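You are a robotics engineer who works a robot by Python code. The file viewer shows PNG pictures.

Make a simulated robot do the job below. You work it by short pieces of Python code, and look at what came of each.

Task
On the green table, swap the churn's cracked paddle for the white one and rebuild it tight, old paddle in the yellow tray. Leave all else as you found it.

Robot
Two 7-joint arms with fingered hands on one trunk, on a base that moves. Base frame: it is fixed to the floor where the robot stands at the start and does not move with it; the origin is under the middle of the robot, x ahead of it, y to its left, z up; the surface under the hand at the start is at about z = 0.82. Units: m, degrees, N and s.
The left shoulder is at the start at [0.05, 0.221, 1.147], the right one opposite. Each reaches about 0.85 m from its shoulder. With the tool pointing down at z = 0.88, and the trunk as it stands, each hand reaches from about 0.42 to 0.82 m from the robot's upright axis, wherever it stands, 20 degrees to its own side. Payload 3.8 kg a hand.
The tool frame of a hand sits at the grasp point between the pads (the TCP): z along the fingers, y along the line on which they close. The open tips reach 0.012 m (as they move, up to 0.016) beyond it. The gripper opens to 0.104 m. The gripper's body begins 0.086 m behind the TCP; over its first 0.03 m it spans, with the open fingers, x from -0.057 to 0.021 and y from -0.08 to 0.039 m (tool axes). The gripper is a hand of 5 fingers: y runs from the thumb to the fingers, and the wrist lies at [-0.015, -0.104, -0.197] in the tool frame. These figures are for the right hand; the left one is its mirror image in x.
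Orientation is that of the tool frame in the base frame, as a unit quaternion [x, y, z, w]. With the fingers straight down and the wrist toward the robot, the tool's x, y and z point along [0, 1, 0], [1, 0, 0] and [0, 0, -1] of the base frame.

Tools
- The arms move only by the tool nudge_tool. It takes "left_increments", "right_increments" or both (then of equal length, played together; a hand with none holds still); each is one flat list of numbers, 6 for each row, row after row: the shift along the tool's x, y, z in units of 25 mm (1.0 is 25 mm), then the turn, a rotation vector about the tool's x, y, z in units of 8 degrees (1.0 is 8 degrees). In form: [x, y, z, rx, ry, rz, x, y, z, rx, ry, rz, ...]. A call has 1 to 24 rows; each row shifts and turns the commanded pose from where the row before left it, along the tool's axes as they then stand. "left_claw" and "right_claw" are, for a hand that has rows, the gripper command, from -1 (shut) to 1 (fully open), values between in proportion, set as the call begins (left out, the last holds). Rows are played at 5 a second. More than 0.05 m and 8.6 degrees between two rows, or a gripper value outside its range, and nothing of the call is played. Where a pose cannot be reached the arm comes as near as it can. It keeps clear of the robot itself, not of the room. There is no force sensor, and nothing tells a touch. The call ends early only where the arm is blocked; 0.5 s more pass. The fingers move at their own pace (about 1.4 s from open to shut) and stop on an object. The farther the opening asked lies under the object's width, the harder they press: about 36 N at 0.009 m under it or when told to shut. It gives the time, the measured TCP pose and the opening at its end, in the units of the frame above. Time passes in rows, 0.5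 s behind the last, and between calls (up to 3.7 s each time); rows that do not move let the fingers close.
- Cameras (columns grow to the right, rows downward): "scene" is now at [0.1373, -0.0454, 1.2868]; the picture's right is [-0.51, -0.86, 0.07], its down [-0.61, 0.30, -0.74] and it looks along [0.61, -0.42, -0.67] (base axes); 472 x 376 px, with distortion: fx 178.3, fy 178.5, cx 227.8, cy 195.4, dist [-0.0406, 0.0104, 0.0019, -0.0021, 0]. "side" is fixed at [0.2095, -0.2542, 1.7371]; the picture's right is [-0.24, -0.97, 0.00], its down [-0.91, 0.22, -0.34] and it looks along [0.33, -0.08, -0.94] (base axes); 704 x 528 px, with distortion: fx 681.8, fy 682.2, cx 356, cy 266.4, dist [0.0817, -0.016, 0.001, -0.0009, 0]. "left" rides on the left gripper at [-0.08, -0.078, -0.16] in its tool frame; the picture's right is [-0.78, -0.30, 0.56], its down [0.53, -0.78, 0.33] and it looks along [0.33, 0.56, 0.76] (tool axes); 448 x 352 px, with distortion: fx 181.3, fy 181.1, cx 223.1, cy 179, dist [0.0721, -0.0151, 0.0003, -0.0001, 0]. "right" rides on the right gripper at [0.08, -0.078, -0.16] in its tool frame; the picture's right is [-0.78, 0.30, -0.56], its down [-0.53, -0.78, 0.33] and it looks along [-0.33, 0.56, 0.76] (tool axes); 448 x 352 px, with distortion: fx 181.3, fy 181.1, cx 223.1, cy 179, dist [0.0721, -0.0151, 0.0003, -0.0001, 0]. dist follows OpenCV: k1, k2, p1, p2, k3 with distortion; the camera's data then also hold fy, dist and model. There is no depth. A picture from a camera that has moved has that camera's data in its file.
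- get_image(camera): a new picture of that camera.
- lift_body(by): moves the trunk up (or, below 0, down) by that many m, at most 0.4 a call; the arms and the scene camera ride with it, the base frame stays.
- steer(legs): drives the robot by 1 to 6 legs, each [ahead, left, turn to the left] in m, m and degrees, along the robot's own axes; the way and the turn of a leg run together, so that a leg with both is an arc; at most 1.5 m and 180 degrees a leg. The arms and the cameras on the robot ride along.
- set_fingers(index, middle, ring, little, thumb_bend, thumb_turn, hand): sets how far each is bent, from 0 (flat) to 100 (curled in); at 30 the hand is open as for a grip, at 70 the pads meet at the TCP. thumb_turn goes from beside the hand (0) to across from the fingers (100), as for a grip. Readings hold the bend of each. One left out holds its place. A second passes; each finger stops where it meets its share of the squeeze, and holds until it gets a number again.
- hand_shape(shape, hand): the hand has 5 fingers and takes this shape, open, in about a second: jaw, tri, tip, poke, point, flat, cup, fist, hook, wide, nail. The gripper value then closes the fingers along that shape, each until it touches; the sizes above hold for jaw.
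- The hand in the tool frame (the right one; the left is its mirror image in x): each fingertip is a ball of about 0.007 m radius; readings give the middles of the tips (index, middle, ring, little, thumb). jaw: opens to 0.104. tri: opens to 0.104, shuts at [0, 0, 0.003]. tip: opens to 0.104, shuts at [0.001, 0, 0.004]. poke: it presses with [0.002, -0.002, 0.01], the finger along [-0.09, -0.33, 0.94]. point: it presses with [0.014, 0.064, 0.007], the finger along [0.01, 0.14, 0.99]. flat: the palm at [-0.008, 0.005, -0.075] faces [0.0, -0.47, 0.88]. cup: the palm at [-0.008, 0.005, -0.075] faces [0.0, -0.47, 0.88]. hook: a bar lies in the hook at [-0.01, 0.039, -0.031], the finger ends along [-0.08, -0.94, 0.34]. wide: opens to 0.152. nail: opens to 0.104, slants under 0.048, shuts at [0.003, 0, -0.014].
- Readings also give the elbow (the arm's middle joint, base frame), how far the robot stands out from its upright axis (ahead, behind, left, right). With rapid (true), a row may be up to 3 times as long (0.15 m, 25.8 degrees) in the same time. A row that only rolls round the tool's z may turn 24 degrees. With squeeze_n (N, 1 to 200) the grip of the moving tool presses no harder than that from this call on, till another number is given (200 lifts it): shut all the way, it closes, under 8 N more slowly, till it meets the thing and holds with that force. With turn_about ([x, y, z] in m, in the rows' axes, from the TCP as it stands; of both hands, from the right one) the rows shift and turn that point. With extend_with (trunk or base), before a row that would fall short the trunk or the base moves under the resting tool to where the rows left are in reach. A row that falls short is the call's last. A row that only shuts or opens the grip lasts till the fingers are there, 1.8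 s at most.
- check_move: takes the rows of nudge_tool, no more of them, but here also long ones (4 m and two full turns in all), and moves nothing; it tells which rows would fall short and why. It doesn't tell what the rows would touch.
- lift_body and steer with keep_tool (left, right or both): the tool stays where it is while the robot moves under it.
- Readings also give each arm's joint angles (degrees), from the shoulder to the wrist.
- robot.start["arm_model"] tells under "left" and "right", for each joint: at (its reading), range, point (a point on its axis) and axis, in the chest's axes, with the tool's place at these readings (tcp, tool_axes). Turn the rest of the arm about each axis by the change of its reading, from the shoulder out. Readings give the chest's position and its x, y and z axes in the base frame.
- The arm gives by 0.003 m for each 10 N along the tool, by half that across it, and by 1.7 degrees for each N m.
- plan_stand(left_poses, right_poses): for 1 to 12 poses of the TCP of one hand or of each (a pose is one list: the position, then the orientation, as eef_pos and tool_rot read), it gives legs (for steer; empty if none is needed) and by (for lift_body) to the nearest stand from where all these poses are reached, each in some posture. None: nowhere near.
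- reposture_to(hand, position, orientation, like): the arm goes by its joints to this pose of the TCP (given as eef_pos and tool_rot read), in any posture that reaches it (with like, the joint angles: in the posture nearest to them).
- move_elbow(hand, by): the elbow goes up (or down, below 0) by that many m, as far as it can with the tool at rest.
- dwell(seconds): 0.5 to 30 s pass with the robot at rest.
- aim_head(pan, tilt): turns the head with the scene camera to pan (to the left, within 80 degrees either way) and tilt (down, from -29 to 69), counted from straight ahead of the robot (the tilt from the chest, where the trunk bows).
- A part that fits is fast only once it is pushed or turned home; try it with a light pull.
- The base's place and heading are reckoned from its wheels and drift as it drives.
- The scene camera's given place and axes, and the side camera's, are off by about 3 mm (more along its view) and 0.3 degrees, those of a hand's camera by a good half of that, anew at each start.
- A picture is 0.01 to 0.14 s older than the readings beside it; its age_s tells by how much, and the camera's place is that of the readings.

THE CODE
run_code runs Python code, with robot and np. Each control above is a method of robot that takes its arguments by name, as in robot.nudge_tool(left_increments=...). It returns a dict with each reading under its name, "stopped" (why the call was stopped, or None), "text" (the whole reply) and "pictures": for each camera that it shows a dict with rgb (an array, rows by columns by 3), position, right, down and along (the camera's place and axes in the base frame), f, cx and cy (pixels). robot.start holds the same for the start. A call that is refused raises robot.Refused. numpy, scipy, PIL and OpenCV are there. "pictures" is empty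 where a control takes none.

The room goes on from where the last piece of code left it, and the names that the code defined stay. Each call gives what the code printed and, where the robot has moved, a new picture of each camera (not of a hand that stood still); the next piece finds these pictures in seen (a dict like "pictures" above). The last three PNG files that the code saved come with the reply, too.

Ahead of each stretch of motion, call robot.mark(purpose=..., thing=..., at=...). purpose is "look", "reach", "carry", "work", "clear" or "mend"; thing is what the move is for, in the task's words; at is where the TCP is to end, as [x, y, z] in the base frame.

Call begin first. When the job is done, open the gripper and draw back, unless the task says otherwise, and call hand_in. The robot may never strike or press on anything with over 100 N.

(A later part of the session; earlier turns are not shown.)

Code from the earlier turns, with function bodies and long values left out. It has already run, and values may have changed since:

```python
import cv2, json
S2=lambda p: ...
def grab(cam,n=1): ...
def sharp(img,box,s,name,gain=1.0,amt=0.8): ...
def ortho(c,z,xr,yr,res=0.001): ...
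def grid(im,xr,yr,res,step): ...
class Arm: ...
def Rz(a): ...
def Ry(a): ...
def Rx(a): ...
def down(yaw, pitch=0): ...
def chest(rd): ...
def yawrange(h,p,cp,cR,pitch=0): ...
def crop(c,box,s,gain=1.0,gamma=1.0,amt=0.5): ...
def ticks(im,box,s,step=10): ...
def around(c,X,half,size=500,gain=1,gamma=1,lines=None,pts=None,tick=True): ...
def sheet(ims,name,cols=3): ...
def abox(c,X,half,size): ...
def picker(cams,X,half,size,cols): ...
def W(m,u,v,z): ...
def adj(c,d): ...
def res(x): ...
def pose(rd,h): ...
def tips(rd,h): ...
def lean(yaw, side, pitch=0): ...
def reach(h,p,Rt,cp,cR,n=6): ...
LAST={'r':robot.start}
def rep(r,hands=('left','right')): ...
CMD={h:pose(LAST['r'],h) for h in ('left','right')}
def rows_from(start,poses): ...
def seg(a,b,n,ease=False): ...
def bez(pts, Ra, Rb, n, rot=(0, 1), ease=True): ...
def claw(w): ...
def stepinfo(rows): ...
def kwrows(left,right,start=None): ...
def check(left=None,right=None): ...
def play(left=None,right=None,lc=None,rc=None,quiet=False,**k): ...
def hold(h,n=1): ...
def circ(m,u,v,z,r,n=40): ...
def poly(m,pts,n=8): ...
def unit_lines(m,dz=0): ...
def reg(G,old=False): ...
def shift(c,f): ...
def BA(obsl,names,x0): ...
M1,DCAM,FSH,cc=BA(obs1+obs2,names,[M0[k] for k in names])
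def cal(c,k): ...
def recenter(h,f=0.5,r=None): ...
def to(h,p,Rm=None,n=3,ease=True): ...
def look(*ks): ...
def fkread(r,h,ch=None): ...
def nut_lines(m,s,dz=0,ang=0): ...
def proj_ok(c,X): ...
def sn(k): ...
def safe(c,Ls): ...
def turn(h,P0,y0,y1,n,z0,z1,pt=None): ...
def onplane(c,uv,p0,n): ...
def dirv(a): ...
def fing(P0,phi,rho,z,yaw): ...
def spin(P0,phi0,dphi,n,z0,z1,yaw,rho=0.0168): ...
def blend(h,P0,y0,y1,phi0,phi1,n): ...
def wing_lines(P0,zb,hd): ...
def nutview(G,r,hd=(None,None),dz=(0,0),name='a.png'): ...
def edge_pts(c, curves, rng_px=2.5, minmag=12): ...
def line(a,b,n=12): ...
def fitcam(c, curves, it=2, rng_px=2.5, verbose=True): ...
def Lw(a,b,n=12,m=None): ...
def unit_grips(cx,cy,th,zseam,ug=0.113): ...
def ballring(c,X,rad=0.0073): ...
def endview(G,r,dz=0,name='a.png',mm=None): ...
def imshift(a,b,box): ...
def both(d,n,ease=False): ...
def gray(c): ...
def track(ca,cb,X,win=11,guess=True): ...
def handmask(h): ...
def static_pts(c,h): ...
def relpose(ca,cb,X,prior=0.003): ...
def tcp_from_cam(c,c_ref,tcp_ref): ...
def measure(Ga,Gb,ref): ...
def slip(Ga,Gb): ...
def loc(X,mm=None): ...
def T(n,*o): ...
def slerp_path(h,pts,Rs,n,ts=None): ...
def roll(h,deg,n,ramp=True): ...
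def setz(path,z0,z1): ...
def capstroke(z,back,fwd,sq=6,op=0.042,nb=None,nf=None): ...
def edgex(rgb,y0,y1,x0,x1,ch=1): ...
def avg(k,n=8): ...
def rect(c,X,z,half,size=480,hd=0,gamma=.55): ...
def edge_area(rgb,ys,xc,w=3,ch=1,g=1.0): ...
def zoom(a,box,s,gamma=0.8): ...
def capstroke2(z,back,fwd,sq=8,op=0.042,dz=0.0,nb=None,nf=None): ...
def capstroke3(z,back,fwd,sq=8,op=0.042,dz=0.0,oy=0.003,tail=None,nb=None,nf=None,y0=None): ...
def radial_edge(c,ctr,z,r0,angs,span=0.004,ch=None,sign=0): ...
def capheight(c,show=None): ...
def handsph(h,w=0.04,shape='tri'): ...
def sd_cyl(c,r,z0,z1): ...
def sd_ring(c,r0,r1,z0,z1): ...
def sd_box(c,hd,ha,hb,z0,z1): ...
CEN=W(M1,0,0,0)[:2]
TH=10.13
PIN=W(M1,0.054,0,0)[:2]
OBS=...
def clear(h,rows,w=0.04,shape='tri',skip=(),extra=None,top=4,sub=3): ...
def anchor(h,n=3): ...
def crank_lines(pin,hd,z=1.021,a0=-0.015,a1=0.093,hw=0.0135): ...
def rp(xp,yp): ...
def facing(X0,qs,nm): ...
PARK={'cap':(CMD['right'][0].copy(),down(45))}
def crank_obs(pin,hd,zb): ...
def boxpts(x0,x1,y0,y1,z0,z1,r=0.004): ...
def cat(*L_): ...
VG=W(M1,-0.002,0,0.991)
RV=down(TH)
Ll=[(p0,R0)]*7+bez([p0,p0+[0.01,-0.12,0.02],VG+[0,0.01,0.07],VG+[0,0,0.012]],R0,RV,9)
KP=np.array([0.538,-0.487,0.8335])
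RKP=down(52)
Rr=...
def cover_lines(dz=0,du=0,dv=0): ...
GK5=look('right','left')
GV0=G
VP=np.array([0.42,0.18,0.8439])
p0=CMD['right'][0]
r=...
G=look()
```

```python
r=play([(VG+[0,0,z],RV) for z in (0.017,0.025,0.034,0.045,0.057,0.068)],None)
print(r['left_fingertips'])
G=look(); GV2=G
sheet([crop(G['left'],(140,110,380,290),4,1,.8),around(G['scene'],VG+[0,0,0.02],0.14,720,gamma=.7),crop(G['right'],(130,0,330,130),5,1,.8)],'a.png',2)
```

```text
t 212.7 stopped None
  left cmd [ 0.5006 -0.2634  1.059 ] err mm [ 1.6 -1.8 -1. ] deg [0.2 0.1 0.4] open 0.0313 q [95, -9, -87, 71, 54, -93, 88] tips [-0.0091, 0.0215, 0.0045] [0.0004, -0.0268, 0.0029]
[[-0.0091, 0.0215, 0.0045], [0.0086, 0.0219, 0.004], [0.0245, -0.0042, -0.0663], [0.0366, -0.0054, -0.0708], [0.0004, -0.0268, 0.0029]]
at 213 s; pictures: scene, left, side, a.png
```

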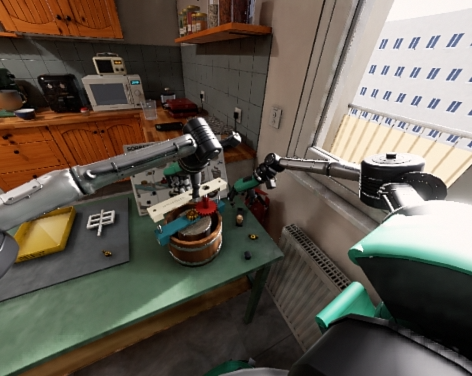

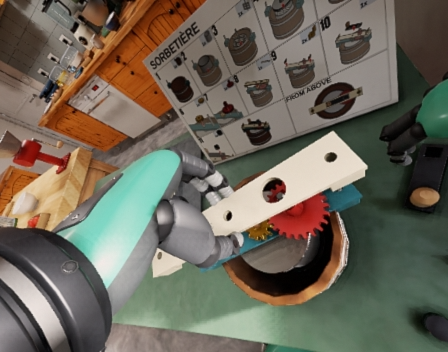

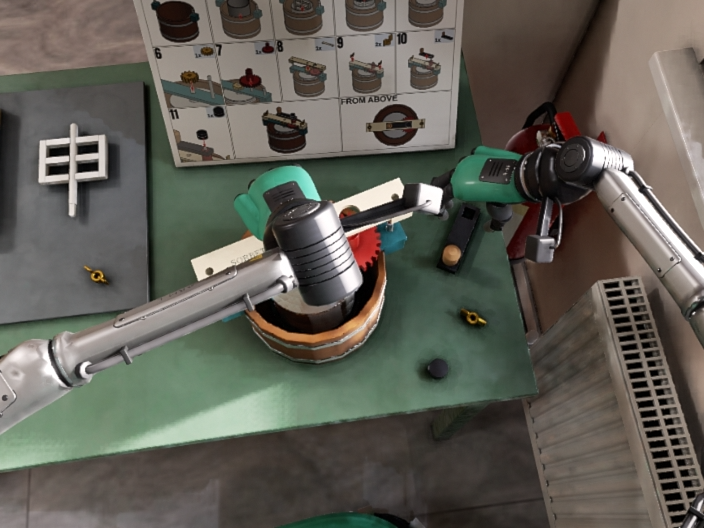

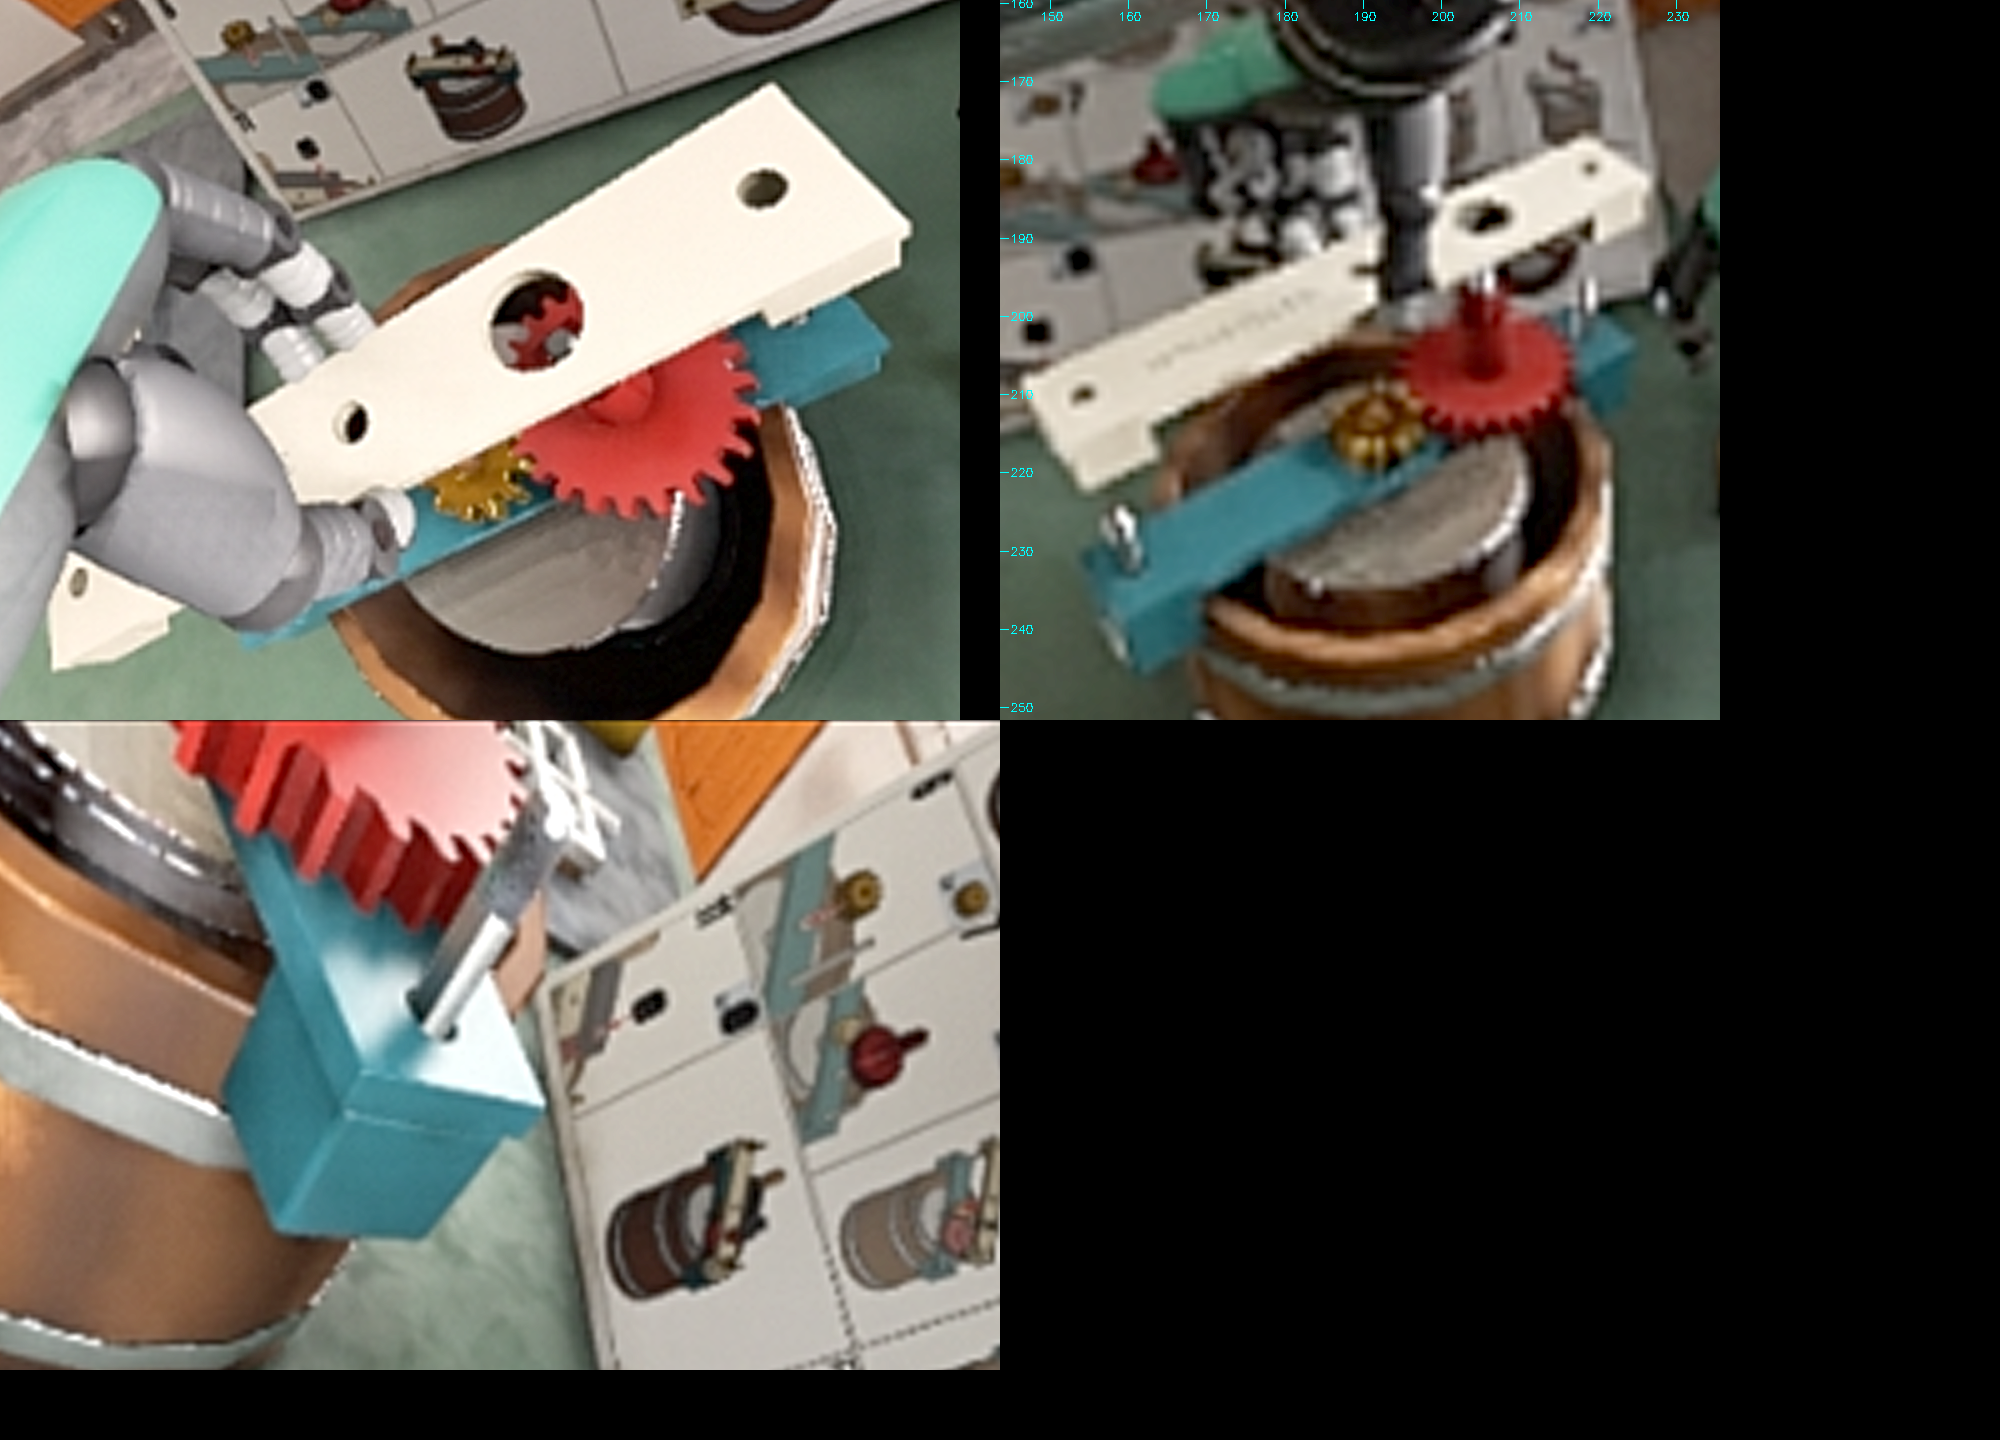

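```python
OBS.pop('cover'); OBS['pinion']=sd_cyl(CEN,0.0205,0.968,0.981)
LCV=cat(boxpts(-0.124,0.120,-0.0216,0.0164,0,0.009),boxpts(-0.124,-0.097,-0.0216,0.0164,0.009,0.0234),boxpts(0.093,0.120,-0.0216,0.0164,0.009,0.0234))
p0,R0=CMD['left']; RVP=down(0)
Ll=bez([p0,p0+[0,0.0,0.04],[0.47,-0.08,1.11],[0.42,0.17,1.08],VP+[0,0,0.08],VP+[0,0,0.010]],R0,RVP,18,rot=(0.1,0.8))
clear('left',[CMD['left']]+Ll,0.038,extra=LCV)
p0,R0=CMD['right']; HG=np.r_[PIN+[0.012,-0.075],1.065]
Rr=[(p0,R0)]*6+bez([p0,p0+[0,0,0.12],HG+[0,-0.04,0.01],HG],R0,down(78),12)
clear('right',Rr,0.048)
r=check(Ll,Rr)
```

```text
left clear: [('pin', 19, 'LOAD', 0.0), ('hub', 29, 'LOAD', 0.0), ('studL', 35, 'LOAD', 0.0), ('studR', 35, 'LOAD', 0.0)]
right clear: [('knob', 31, 'finger', 0.0), ('pin', 44, 'finger', 17.0), ('hub', 45, 'finger', 17.0), ('studR', 49, 'finger', 11.7)]
{'left_increments': (18, np.float64(53.7), np.float64(0.8)), 'right_increments': (18, np.float64(26.2), np.float64(2.2))}
every row is in reach
left fingertips at the last pose, as now bent (base frame): [[0.442, 0.17, 0.851], [0.442, 0.188, 0.851], [0.416, 0.203, 0.921], [0.414, 0.215, 0.926], [0.393, 0.179, 0.852]]
right fingertips at the last pose, as now bent (base frame): [[0.52, -0.361, 1.061], [0.538, -0.364, 1.062], [0.545, -0.405, 1.121], [0.556, -0.408, 1.128], [0.516, -0.424, 1.062]]
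at 213 s; pictures: scene, side
```

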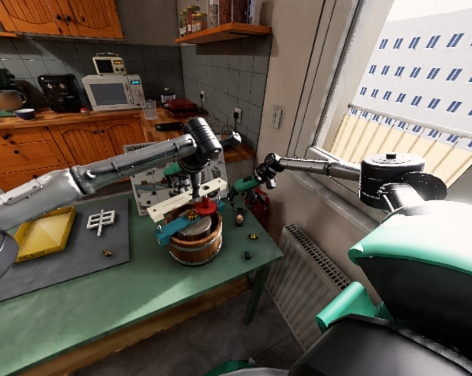

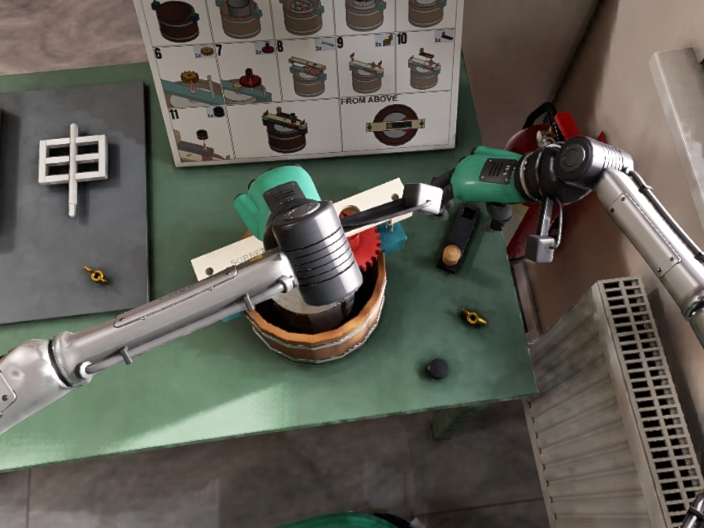

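```python
VP=np.array([0.432,0.18,0.8439]); RVP=down(-4)
p0,R0=CMD['left']
Ll=bez([p0,p0+[0,0.0,0.04],[0.47,-0.08,1.11],[0.432,0.17,1.08],VP+[0,0,0.08],VP+[0,0,0.008]],R0,RVP,20,rot=(0.1,0.8))
Rr=[Rr[0]]*2+Rr
robot.mark(purpose='carry',thing='cover',at=VP.tolist())
r=play(Ll,Rr)
G=look(); GV3=G; GV3['side']=avg('side',4)
im=rect(GV3['side'],W(M1,0.03,0,0),0.9807,0.07,980,hd=TH,gamma=0.7)
sheet([im,cv2.resize(crop(G['right'],(130,100,290,260),6,1,.8),(980,980))],'a.png',2)
```

```text
t 217.2 stopped None
  left cmd [0.432  0.18   0.8519] err mm [ 0.5 -3.2  1.5] deg [0.  0.  0.4] open 0.0307 q [74, 77, -102, 121, 32, -45, 67] tips [-0.0076, 0.0216, 0.0041] [0.0012, -0.0274, 0.003]
  right cmd [ 0.5225 -0.3936  1.065 ] err mm [-0.6  0.1  0.3] deg [-0.2 -0.4 -0.4] open 0.0476 q [105, 62, -101, 78, 129, -74, -66] tips [0.0091, 0.0311, 0.0039] [0.0002, -0.0322, 0.0036]
at 217 s; pictures: scene, right, left, side, a.png
```

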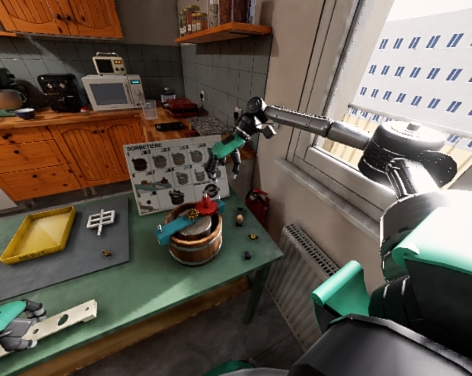

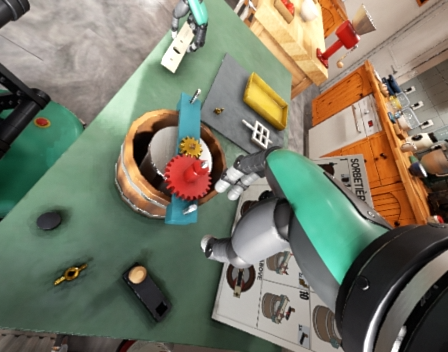

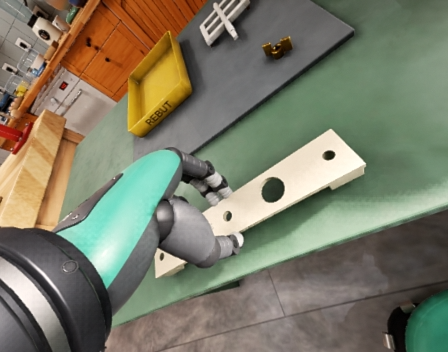

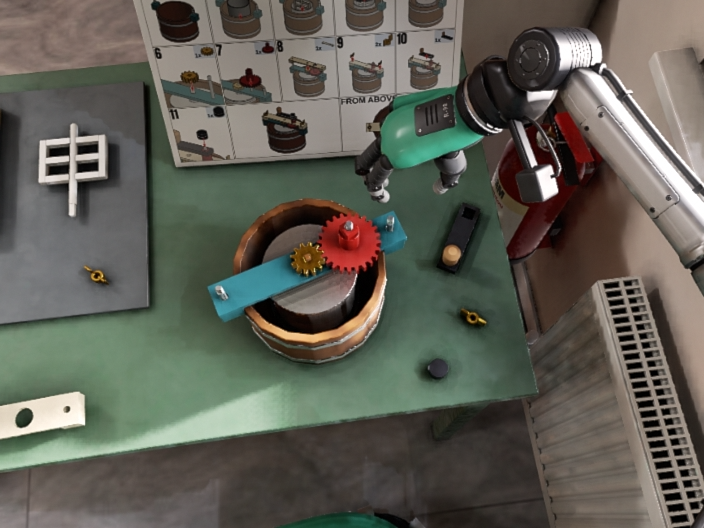

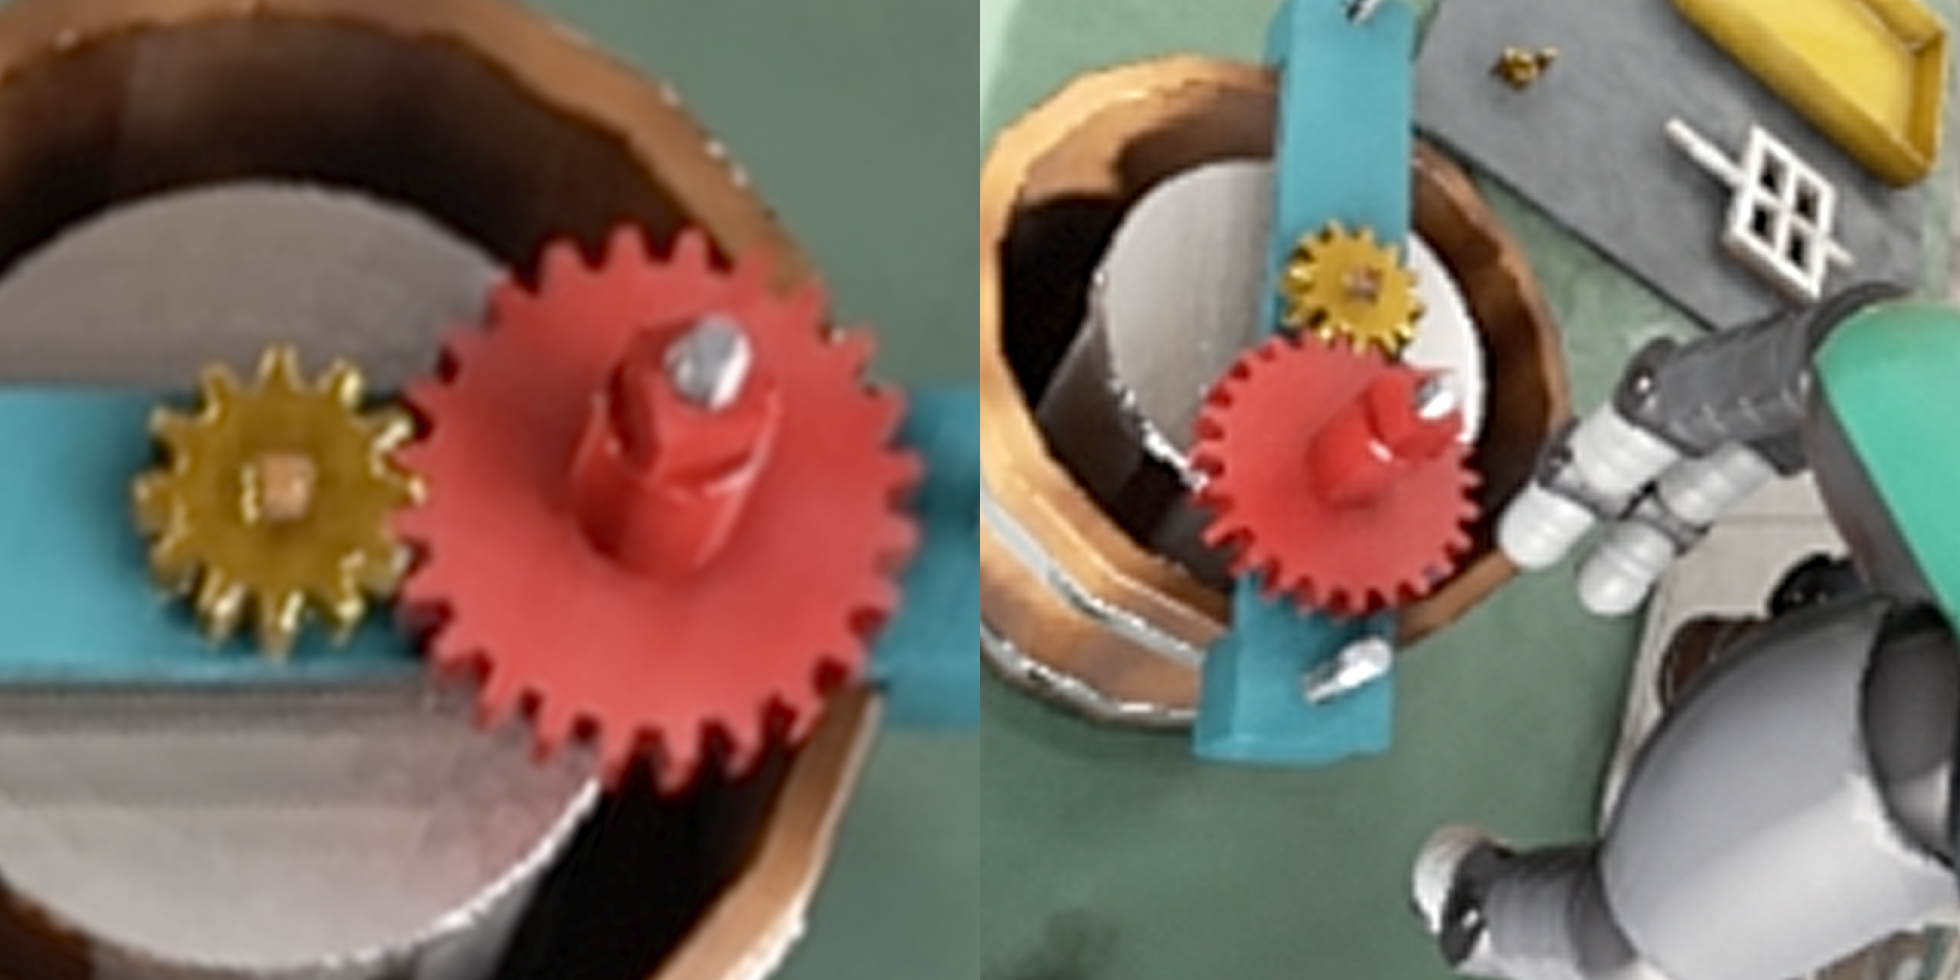

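```python
GG_=np.r_[PIN,1.002]; RG=down(78)
p0,R0=CMD['right']
Rr=bez([p0,GG_+[0,-0.01,0.068],GG_+[0,0,0.05],GG_],R0,RG,8)
clear('right',Rr,0.048,top=5)
Ll=to('left',VP+[0,0,-0.002],None,3); Ll+=[Ll[-1]]*5
robot.mark(purpose='reach',thing='red gear',at=GG_.tolist())
r=play(Ll,Rr)
G=look(); GV4=G; PARK['cover']=(pose(r,'left')[0],RVP)
ring=lambda c,r,z:np.array([np.r_[c[:2],z]+r*dirv(a_) for a_ in range(0,361,10)])
sheet([crop(GV3['left'],(140,110,380,290),3,1,.8),crop(G['left'],(140,110,380,290),3,1,.8),around(G['right'],GG_,0.06,640,gamma=.8,lines=[ring(PIN,0.039,0.9807),ring(PIN,0.012,1.008)]),around(G['side'],GG_,0.06,640,gamma=.8)],'a.png',2)
```

```text
right clear: [('pinion', 10, 'finger', 7.0), ('hub', 11, 'thumb', 7.0), ('gear', 11, 'finger', 7.0), ('pin', 12, 'curled', 7.0), ('studR', 16, 'thumb', 7.0)]
t 219.1 stopped None
  left cmd [0.432  0.18   0.8419] err mm [ 0.9 -0.9  1.1] deg [ 0.1  0.1 -0.1] open 0.0307 q [73, 76, -102, 120, 30, -44, 67] tips [-0.0076, 0.0216, 0.0041] [0.0012, -0.0274, 0.003]
  right cmd [ 0.5105 -0.3186  1.002 ] err mm [ 1.1  1.  -0.5] deg [-0.3 -0.4 -0.3] open 0.0476 q [99, 59, -102, 88, 124, -60, -59] tips [0.0091, 0.0311, 0.0039] [0.0002, -0.0322, 0.0036]
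at 219 s; pictures: scene, right, left, side, a.png
```

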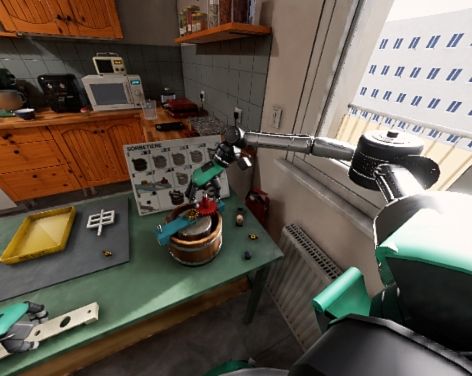

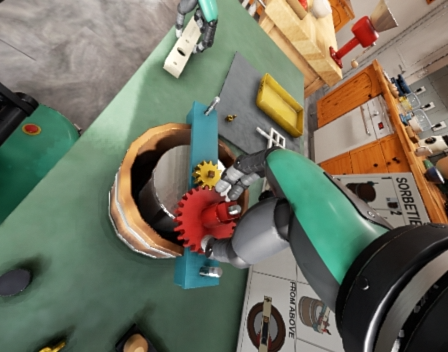

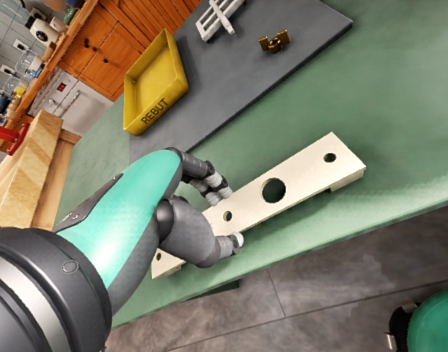

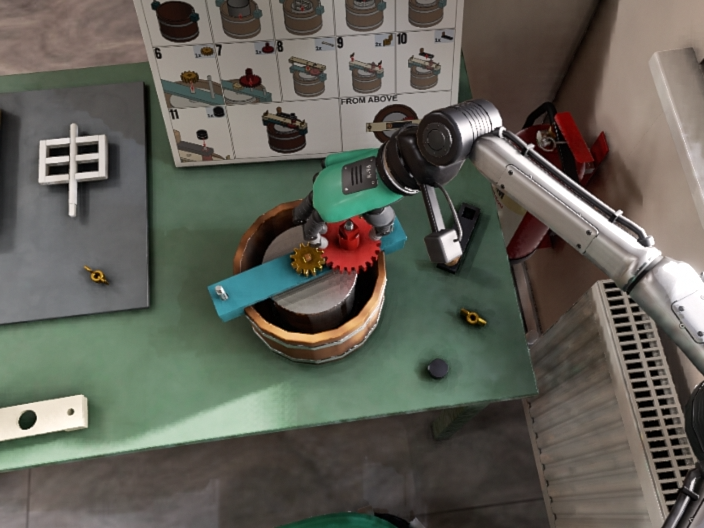

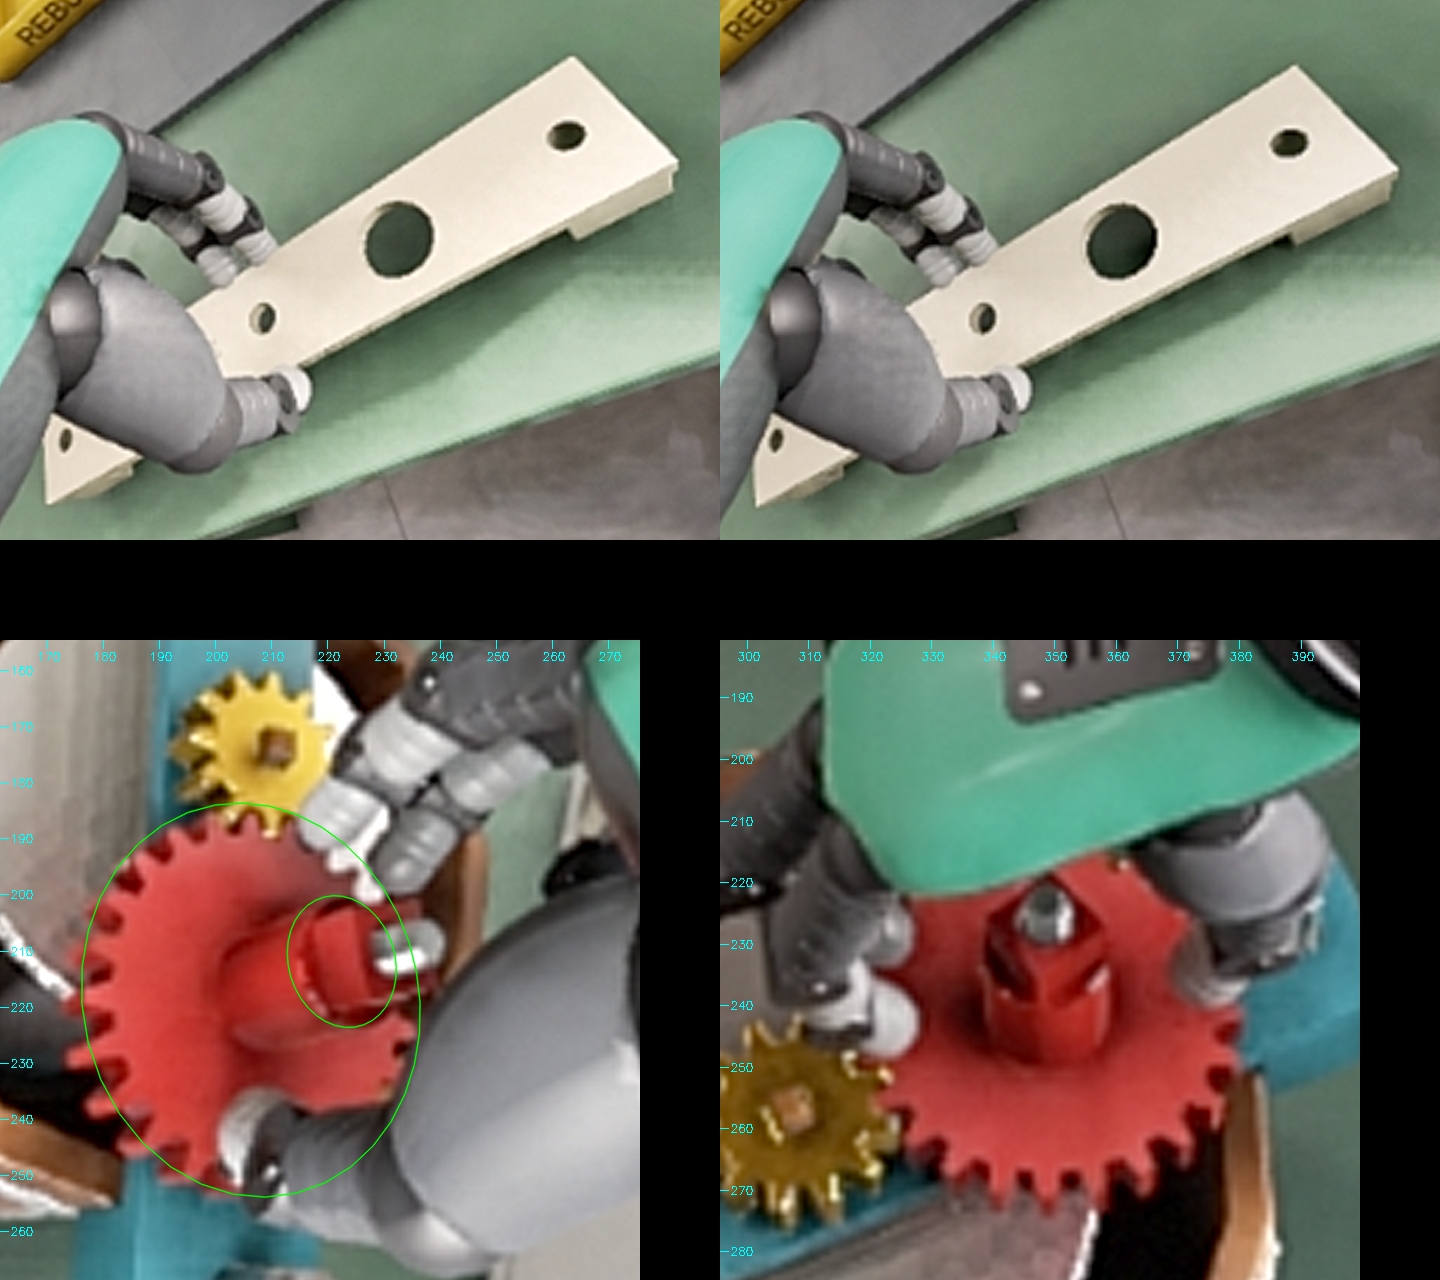

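```python
r=play(hold('left',1),hold('right',1),lc=claw(0.062),rc=-1,squeeze_n=15); print(r['right_fingertips'])
GG1=look('right','side','left')
GP=np.array([0.615,-0.428,0.854]); RGP=down(55)
robot.mark(purpose='carry',thing='red gear',at=GP.tolist())
p0=CMD['left'][0]
r=play([(p0+[0,0,z],RVP) for z in (0.003,0.012,0.026,0.04)],[(GG_+[0,0,z],RG) for z in (0,0.003,0.008,0.016)]); print(r['right_fingertips'])
G=look(); GG2=G
sheet([crop(GG1['right'],(160,150,270,270),6,1,.8),crop(G['right'],(160,150,270,270),6,1,.8),around(GG1['side'],GG_,0.07,660,gamma=.8),around(G['side'],GG_,0.07,660,gamma=.8)],'a.png',2)
```

```text
t 220.8 stopped None
  left cmd [0.432  0.18   0.8419] err mm [ 1.2 -1.   1.1] deg [ 0.1  0.1 -0.1] open 0.0619 q [73, 76, -102, 120, 30, -43, 67] tips [-0.0076, 0.0379, 0.0039] [-0.0005, -0.0401, 0.0033]
  right cmd [ 0.5105 -0.3186  1.002 ] err mm [ 0.5  0.5 -1. ] deg [-0.1 -0.3 -0.3] open 0.015 q [99, 59, -102, 88, 124, -60, -59] tips [0.0092, 0.014, 0.0036] [0.0, -0.0181, 0.0031]
[[0.0092, 0.014, 0.0036], [-0.0083, 0.0123, 0.0046], [-0.0246, -0.0071, -0.0561], [-0.0357, -0.0074, -0.0633], [0.0, -0.0181, 0.0031]]
t 222.3 stopped None
  left cmd [0.432  0.18   0.8819] err mm [ 1.3 -1.   1.3] deg [ 0.1  0.1 -0.1] open 0.0617 q [76, 80, -100, 123, 37, -47, 62] tips [-0.0076, 0.0379, 0.0039] [-0.0001, -0.0387, 0.0031]
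  right cmd [ 0.5105 -0.3186  1.018 ] err mm [0.9 0.3 0.1] deg [-0.1 -0.2 -0.3] open 0.0129 q [100, 59, -101, 88, 124, -62, -58] tips [0.0092, 0.014, 0.0036] [0.0, -0.016, 0.0024]
[[0.0092, 0.014, 0.0036], [-0.0096, 0.0125, 0.0038], [-0.0255, -0.0044, -0.0646], [-0.037, -0.0056, -0.0708], [0.0, -0.016, 0.0024]]
at 222 s; pictures: scene, right, left, side, a.png
```

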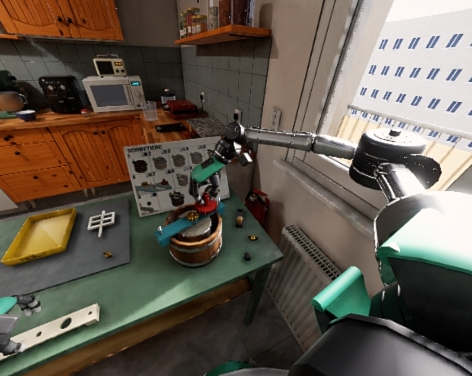

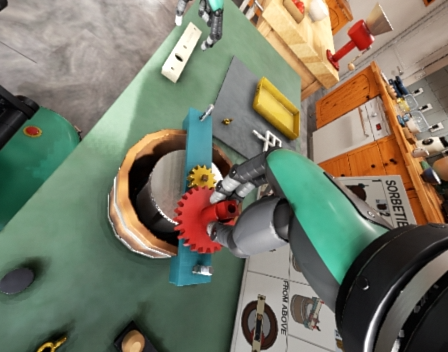

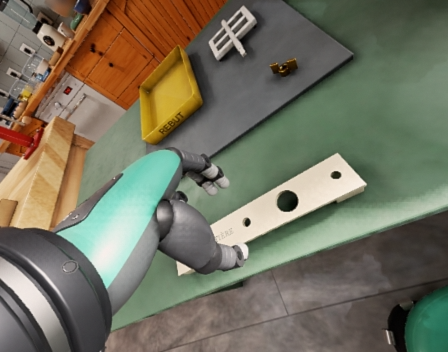

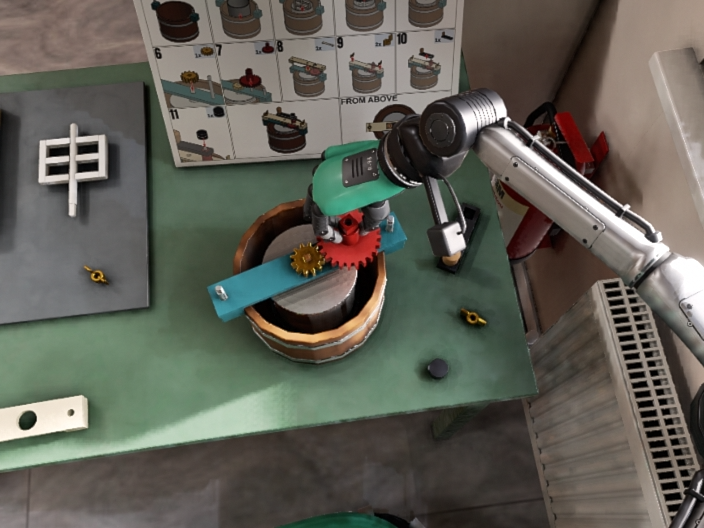

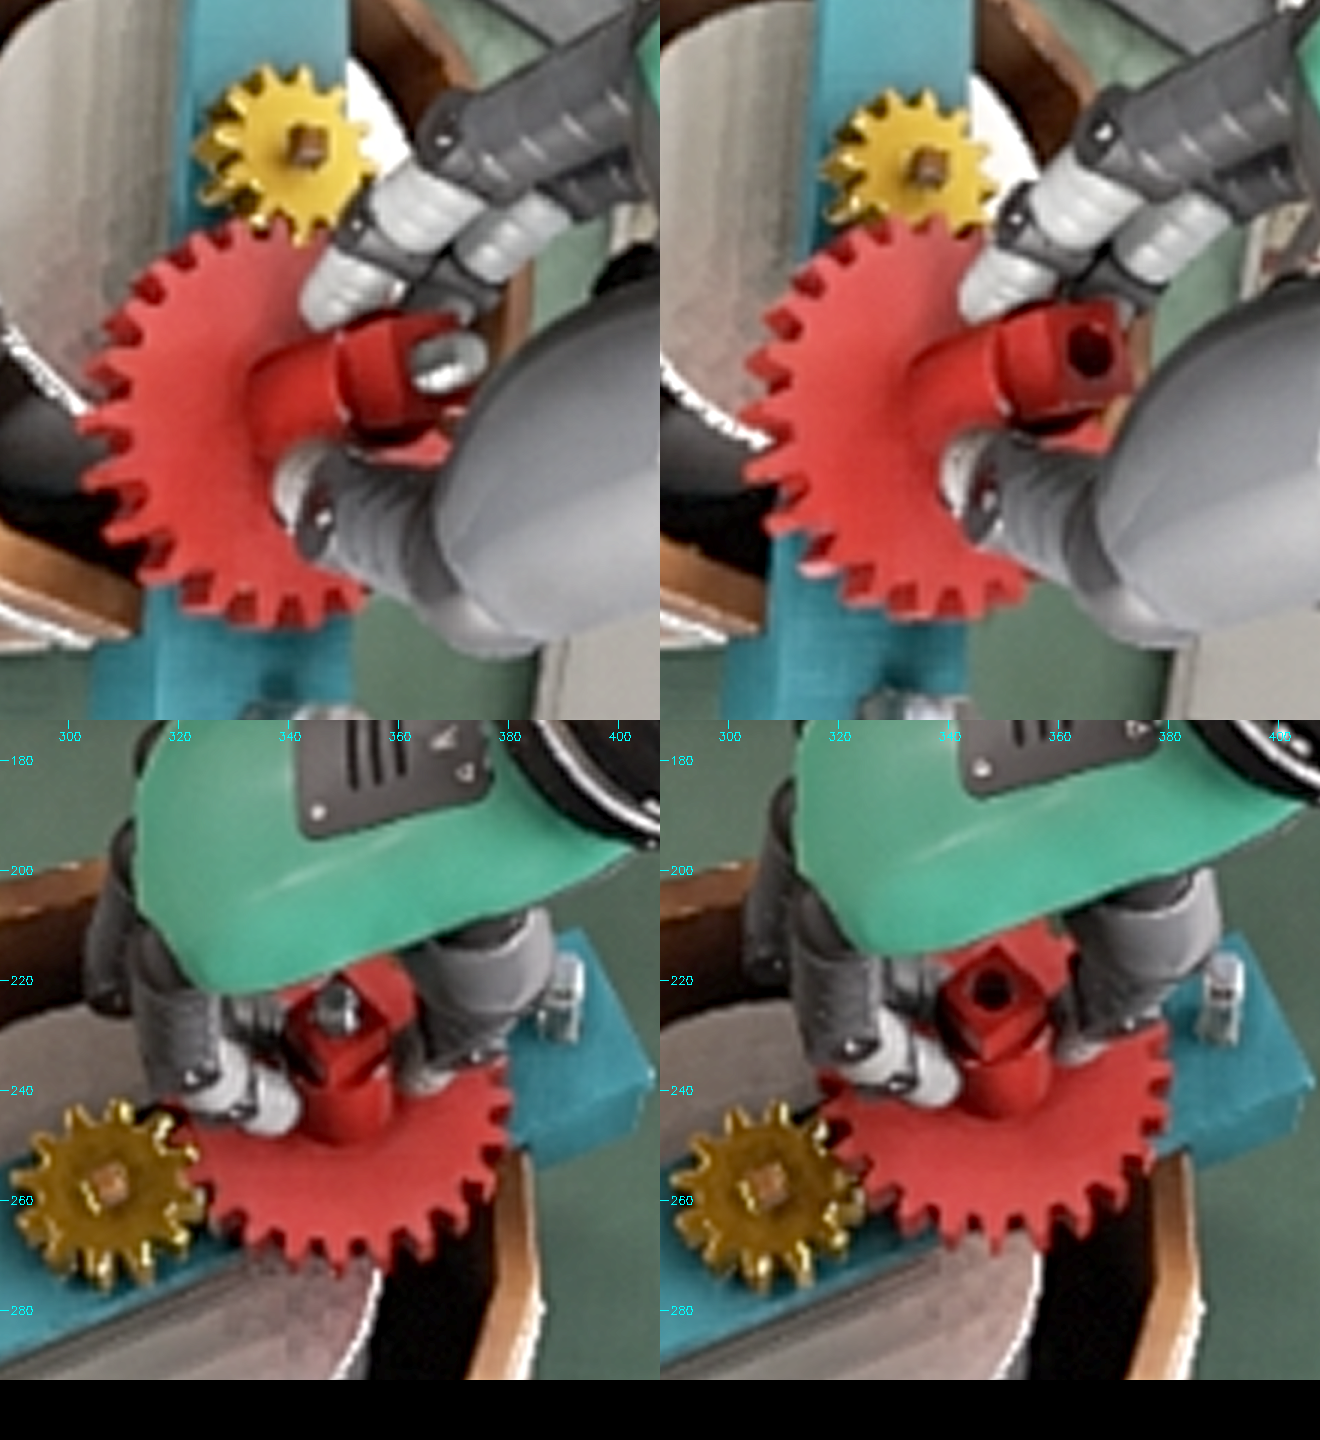

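```python
OBS['coverP']=sd_box((0.430,0.179),-4,0.019,0.124,0.82,0.8445)
def cylpts(r,z0,z1,n=24,rr=0.003):
    P_=np.array([(r_*np.cos(t),r_*np.sin(t),z) for r_ in (r-rr,r/2) for t in np.linspace(0,2*np.pi,n,endpoint=False) for z in (z0+rr,z1-rr)]); return P_,np.full(len(P_),rr)
LGR=cylpts(0.039,0.021,0.033)
OBS.pop('gear'); OBS.pop('hub')
GP=np.array([0.615,-0.428,0.8535])
Rr=[(GG_+[0,0,z],RG) for z in (0.026,0.039,0.054,0.070)]+bez([GG_+[0,0,0.070],GG_+[0,0,0.10],[0.61,-0.43,1.16],GP+[0,-0.003,0.13],GP+[0,0,0.008]],RG,RGP,14,rot=(0.1,0.7))
clear('right',Rr[3:],0.024,extra=LGR,top=6)
PG=np.r_[CEN,0.981]; RPN=down(-3.5)
p0,R0=CMD['left']
Ll=[(p0,R0)]*1+bez([p0,p0+[0,0,0.14],[0.48,-0.05,1.08],PG+[0,0.02,0.10],PG+[0,0,0.016]],R0,RPN,17)
clear('left',Ll+[(PG,RPN)],0.062,top=6)
r=check(Ll,Rr)
```

```text
right clear: [('pin', 16, 'LOAD', 0.0), ('bridge', 37, 'LOAD', 9.3), ('lugR', 39, 'LOAD', 9.7), ('board', 40, 'LOAD', 14.0), ('studR', 41, 'LOAD', 0.0), ('crank', 41, 'LOAD', 14.0)]
left clear: [('pinion', 9, 'thumb', 18.0), ('bridge', 11, 'finger', 18.0), ('can', 25, 'finger', 18.0), ('coverP', 30, 'thumb', 0.0), ('pin', 39, 'finger', 18.0), ('tub', 44, 'finger', 18.0)]
{'left_increments': (18, np.float64(48.9), np.float64(0.0)), 'right_increments': (18, np.float64(37.8), np.float64(2.7))}
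every row is in reach
left fingertips at the last pose, as now bent (base frame): [[0.54, -0.277, 0.992], [0.541, -0.26, 0.992], [0.497, -0.242, 1.052], [0.497, -0.231, 1.058], [0.464, -0.265, 0.993]]
right fingertips at the last pose, as now bent (base frame): [[0.616, -0.411, 0.858], [0.63, -0.423, 0.858], [0.633, -0.446, 0.927], [0.643, -0.453, 0.932], [0.606, -0.44, 0.859]]
at 222 s; pictures: scene, side
```

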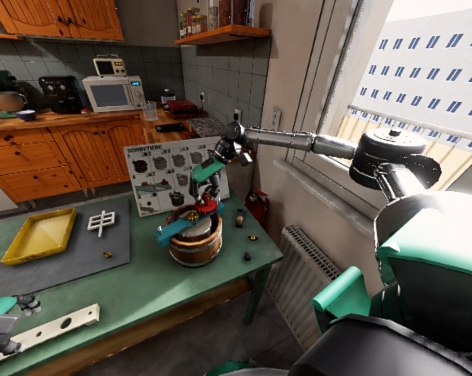

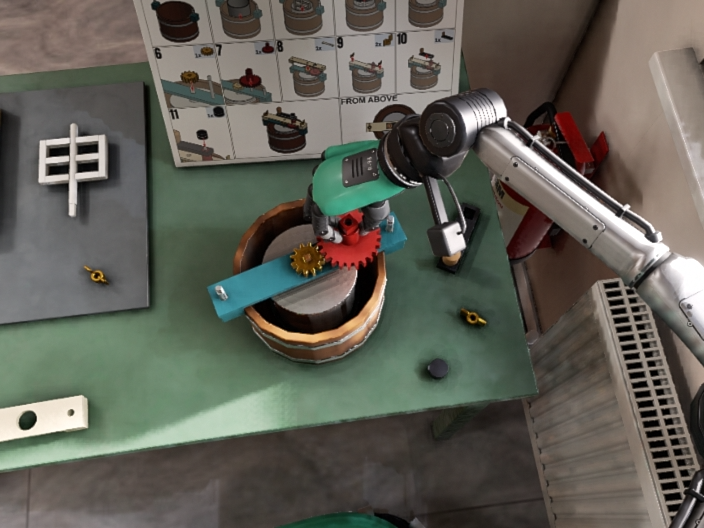

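```python
r=play(Ll,Rr); print(r['right_fingertips'])
G=look(); GG3=G
sheet([around(G['left'],PG,0.06,640,gamma=.8,lines=[ring(CEN,0.021,0.9807)],pts=[np.r_[PIN,1.031]]),crop(G['right'],(160,150,270,270),5,1,.7),around(G['side'],GP,0.07,640,gamma=.7)],'a.png',3)
```

```text
t 226.8 stopped None
  left cmd [ 0.501  -0.2654  0.997 ] err mm [ 1.1 -1.6 -2.4] deg [0.1 0.1 0. ] open 0.0617 q [90, -5, -92, 76, 50, -80, 81] tips [-0.0076, 0.0379, 0.0039] [-0.0001, -0.0387, 0.0031]
  right cmd [ 0.615  -0.428   0.8615] err mm [1.  0.3 1.8] deg [ 0.  -0.3 -0.2] open 0.0128 q [78, 42, -96, 41, 133, -54, -74] tips [0.0092, 0.014, 0.0036] [0.0, -0.016, 0.0024]
[[0.0092, 0.014, 0.0036], [-0.0096, 0.0125, 0.0038], [-0.0239, -0.0037, -0.0647], [-0.0361, -0.0048, -0.0705], [0.0, -0.016, 0.0024]]
at 227 s; pictures: scene, right, left, side, a.png
```

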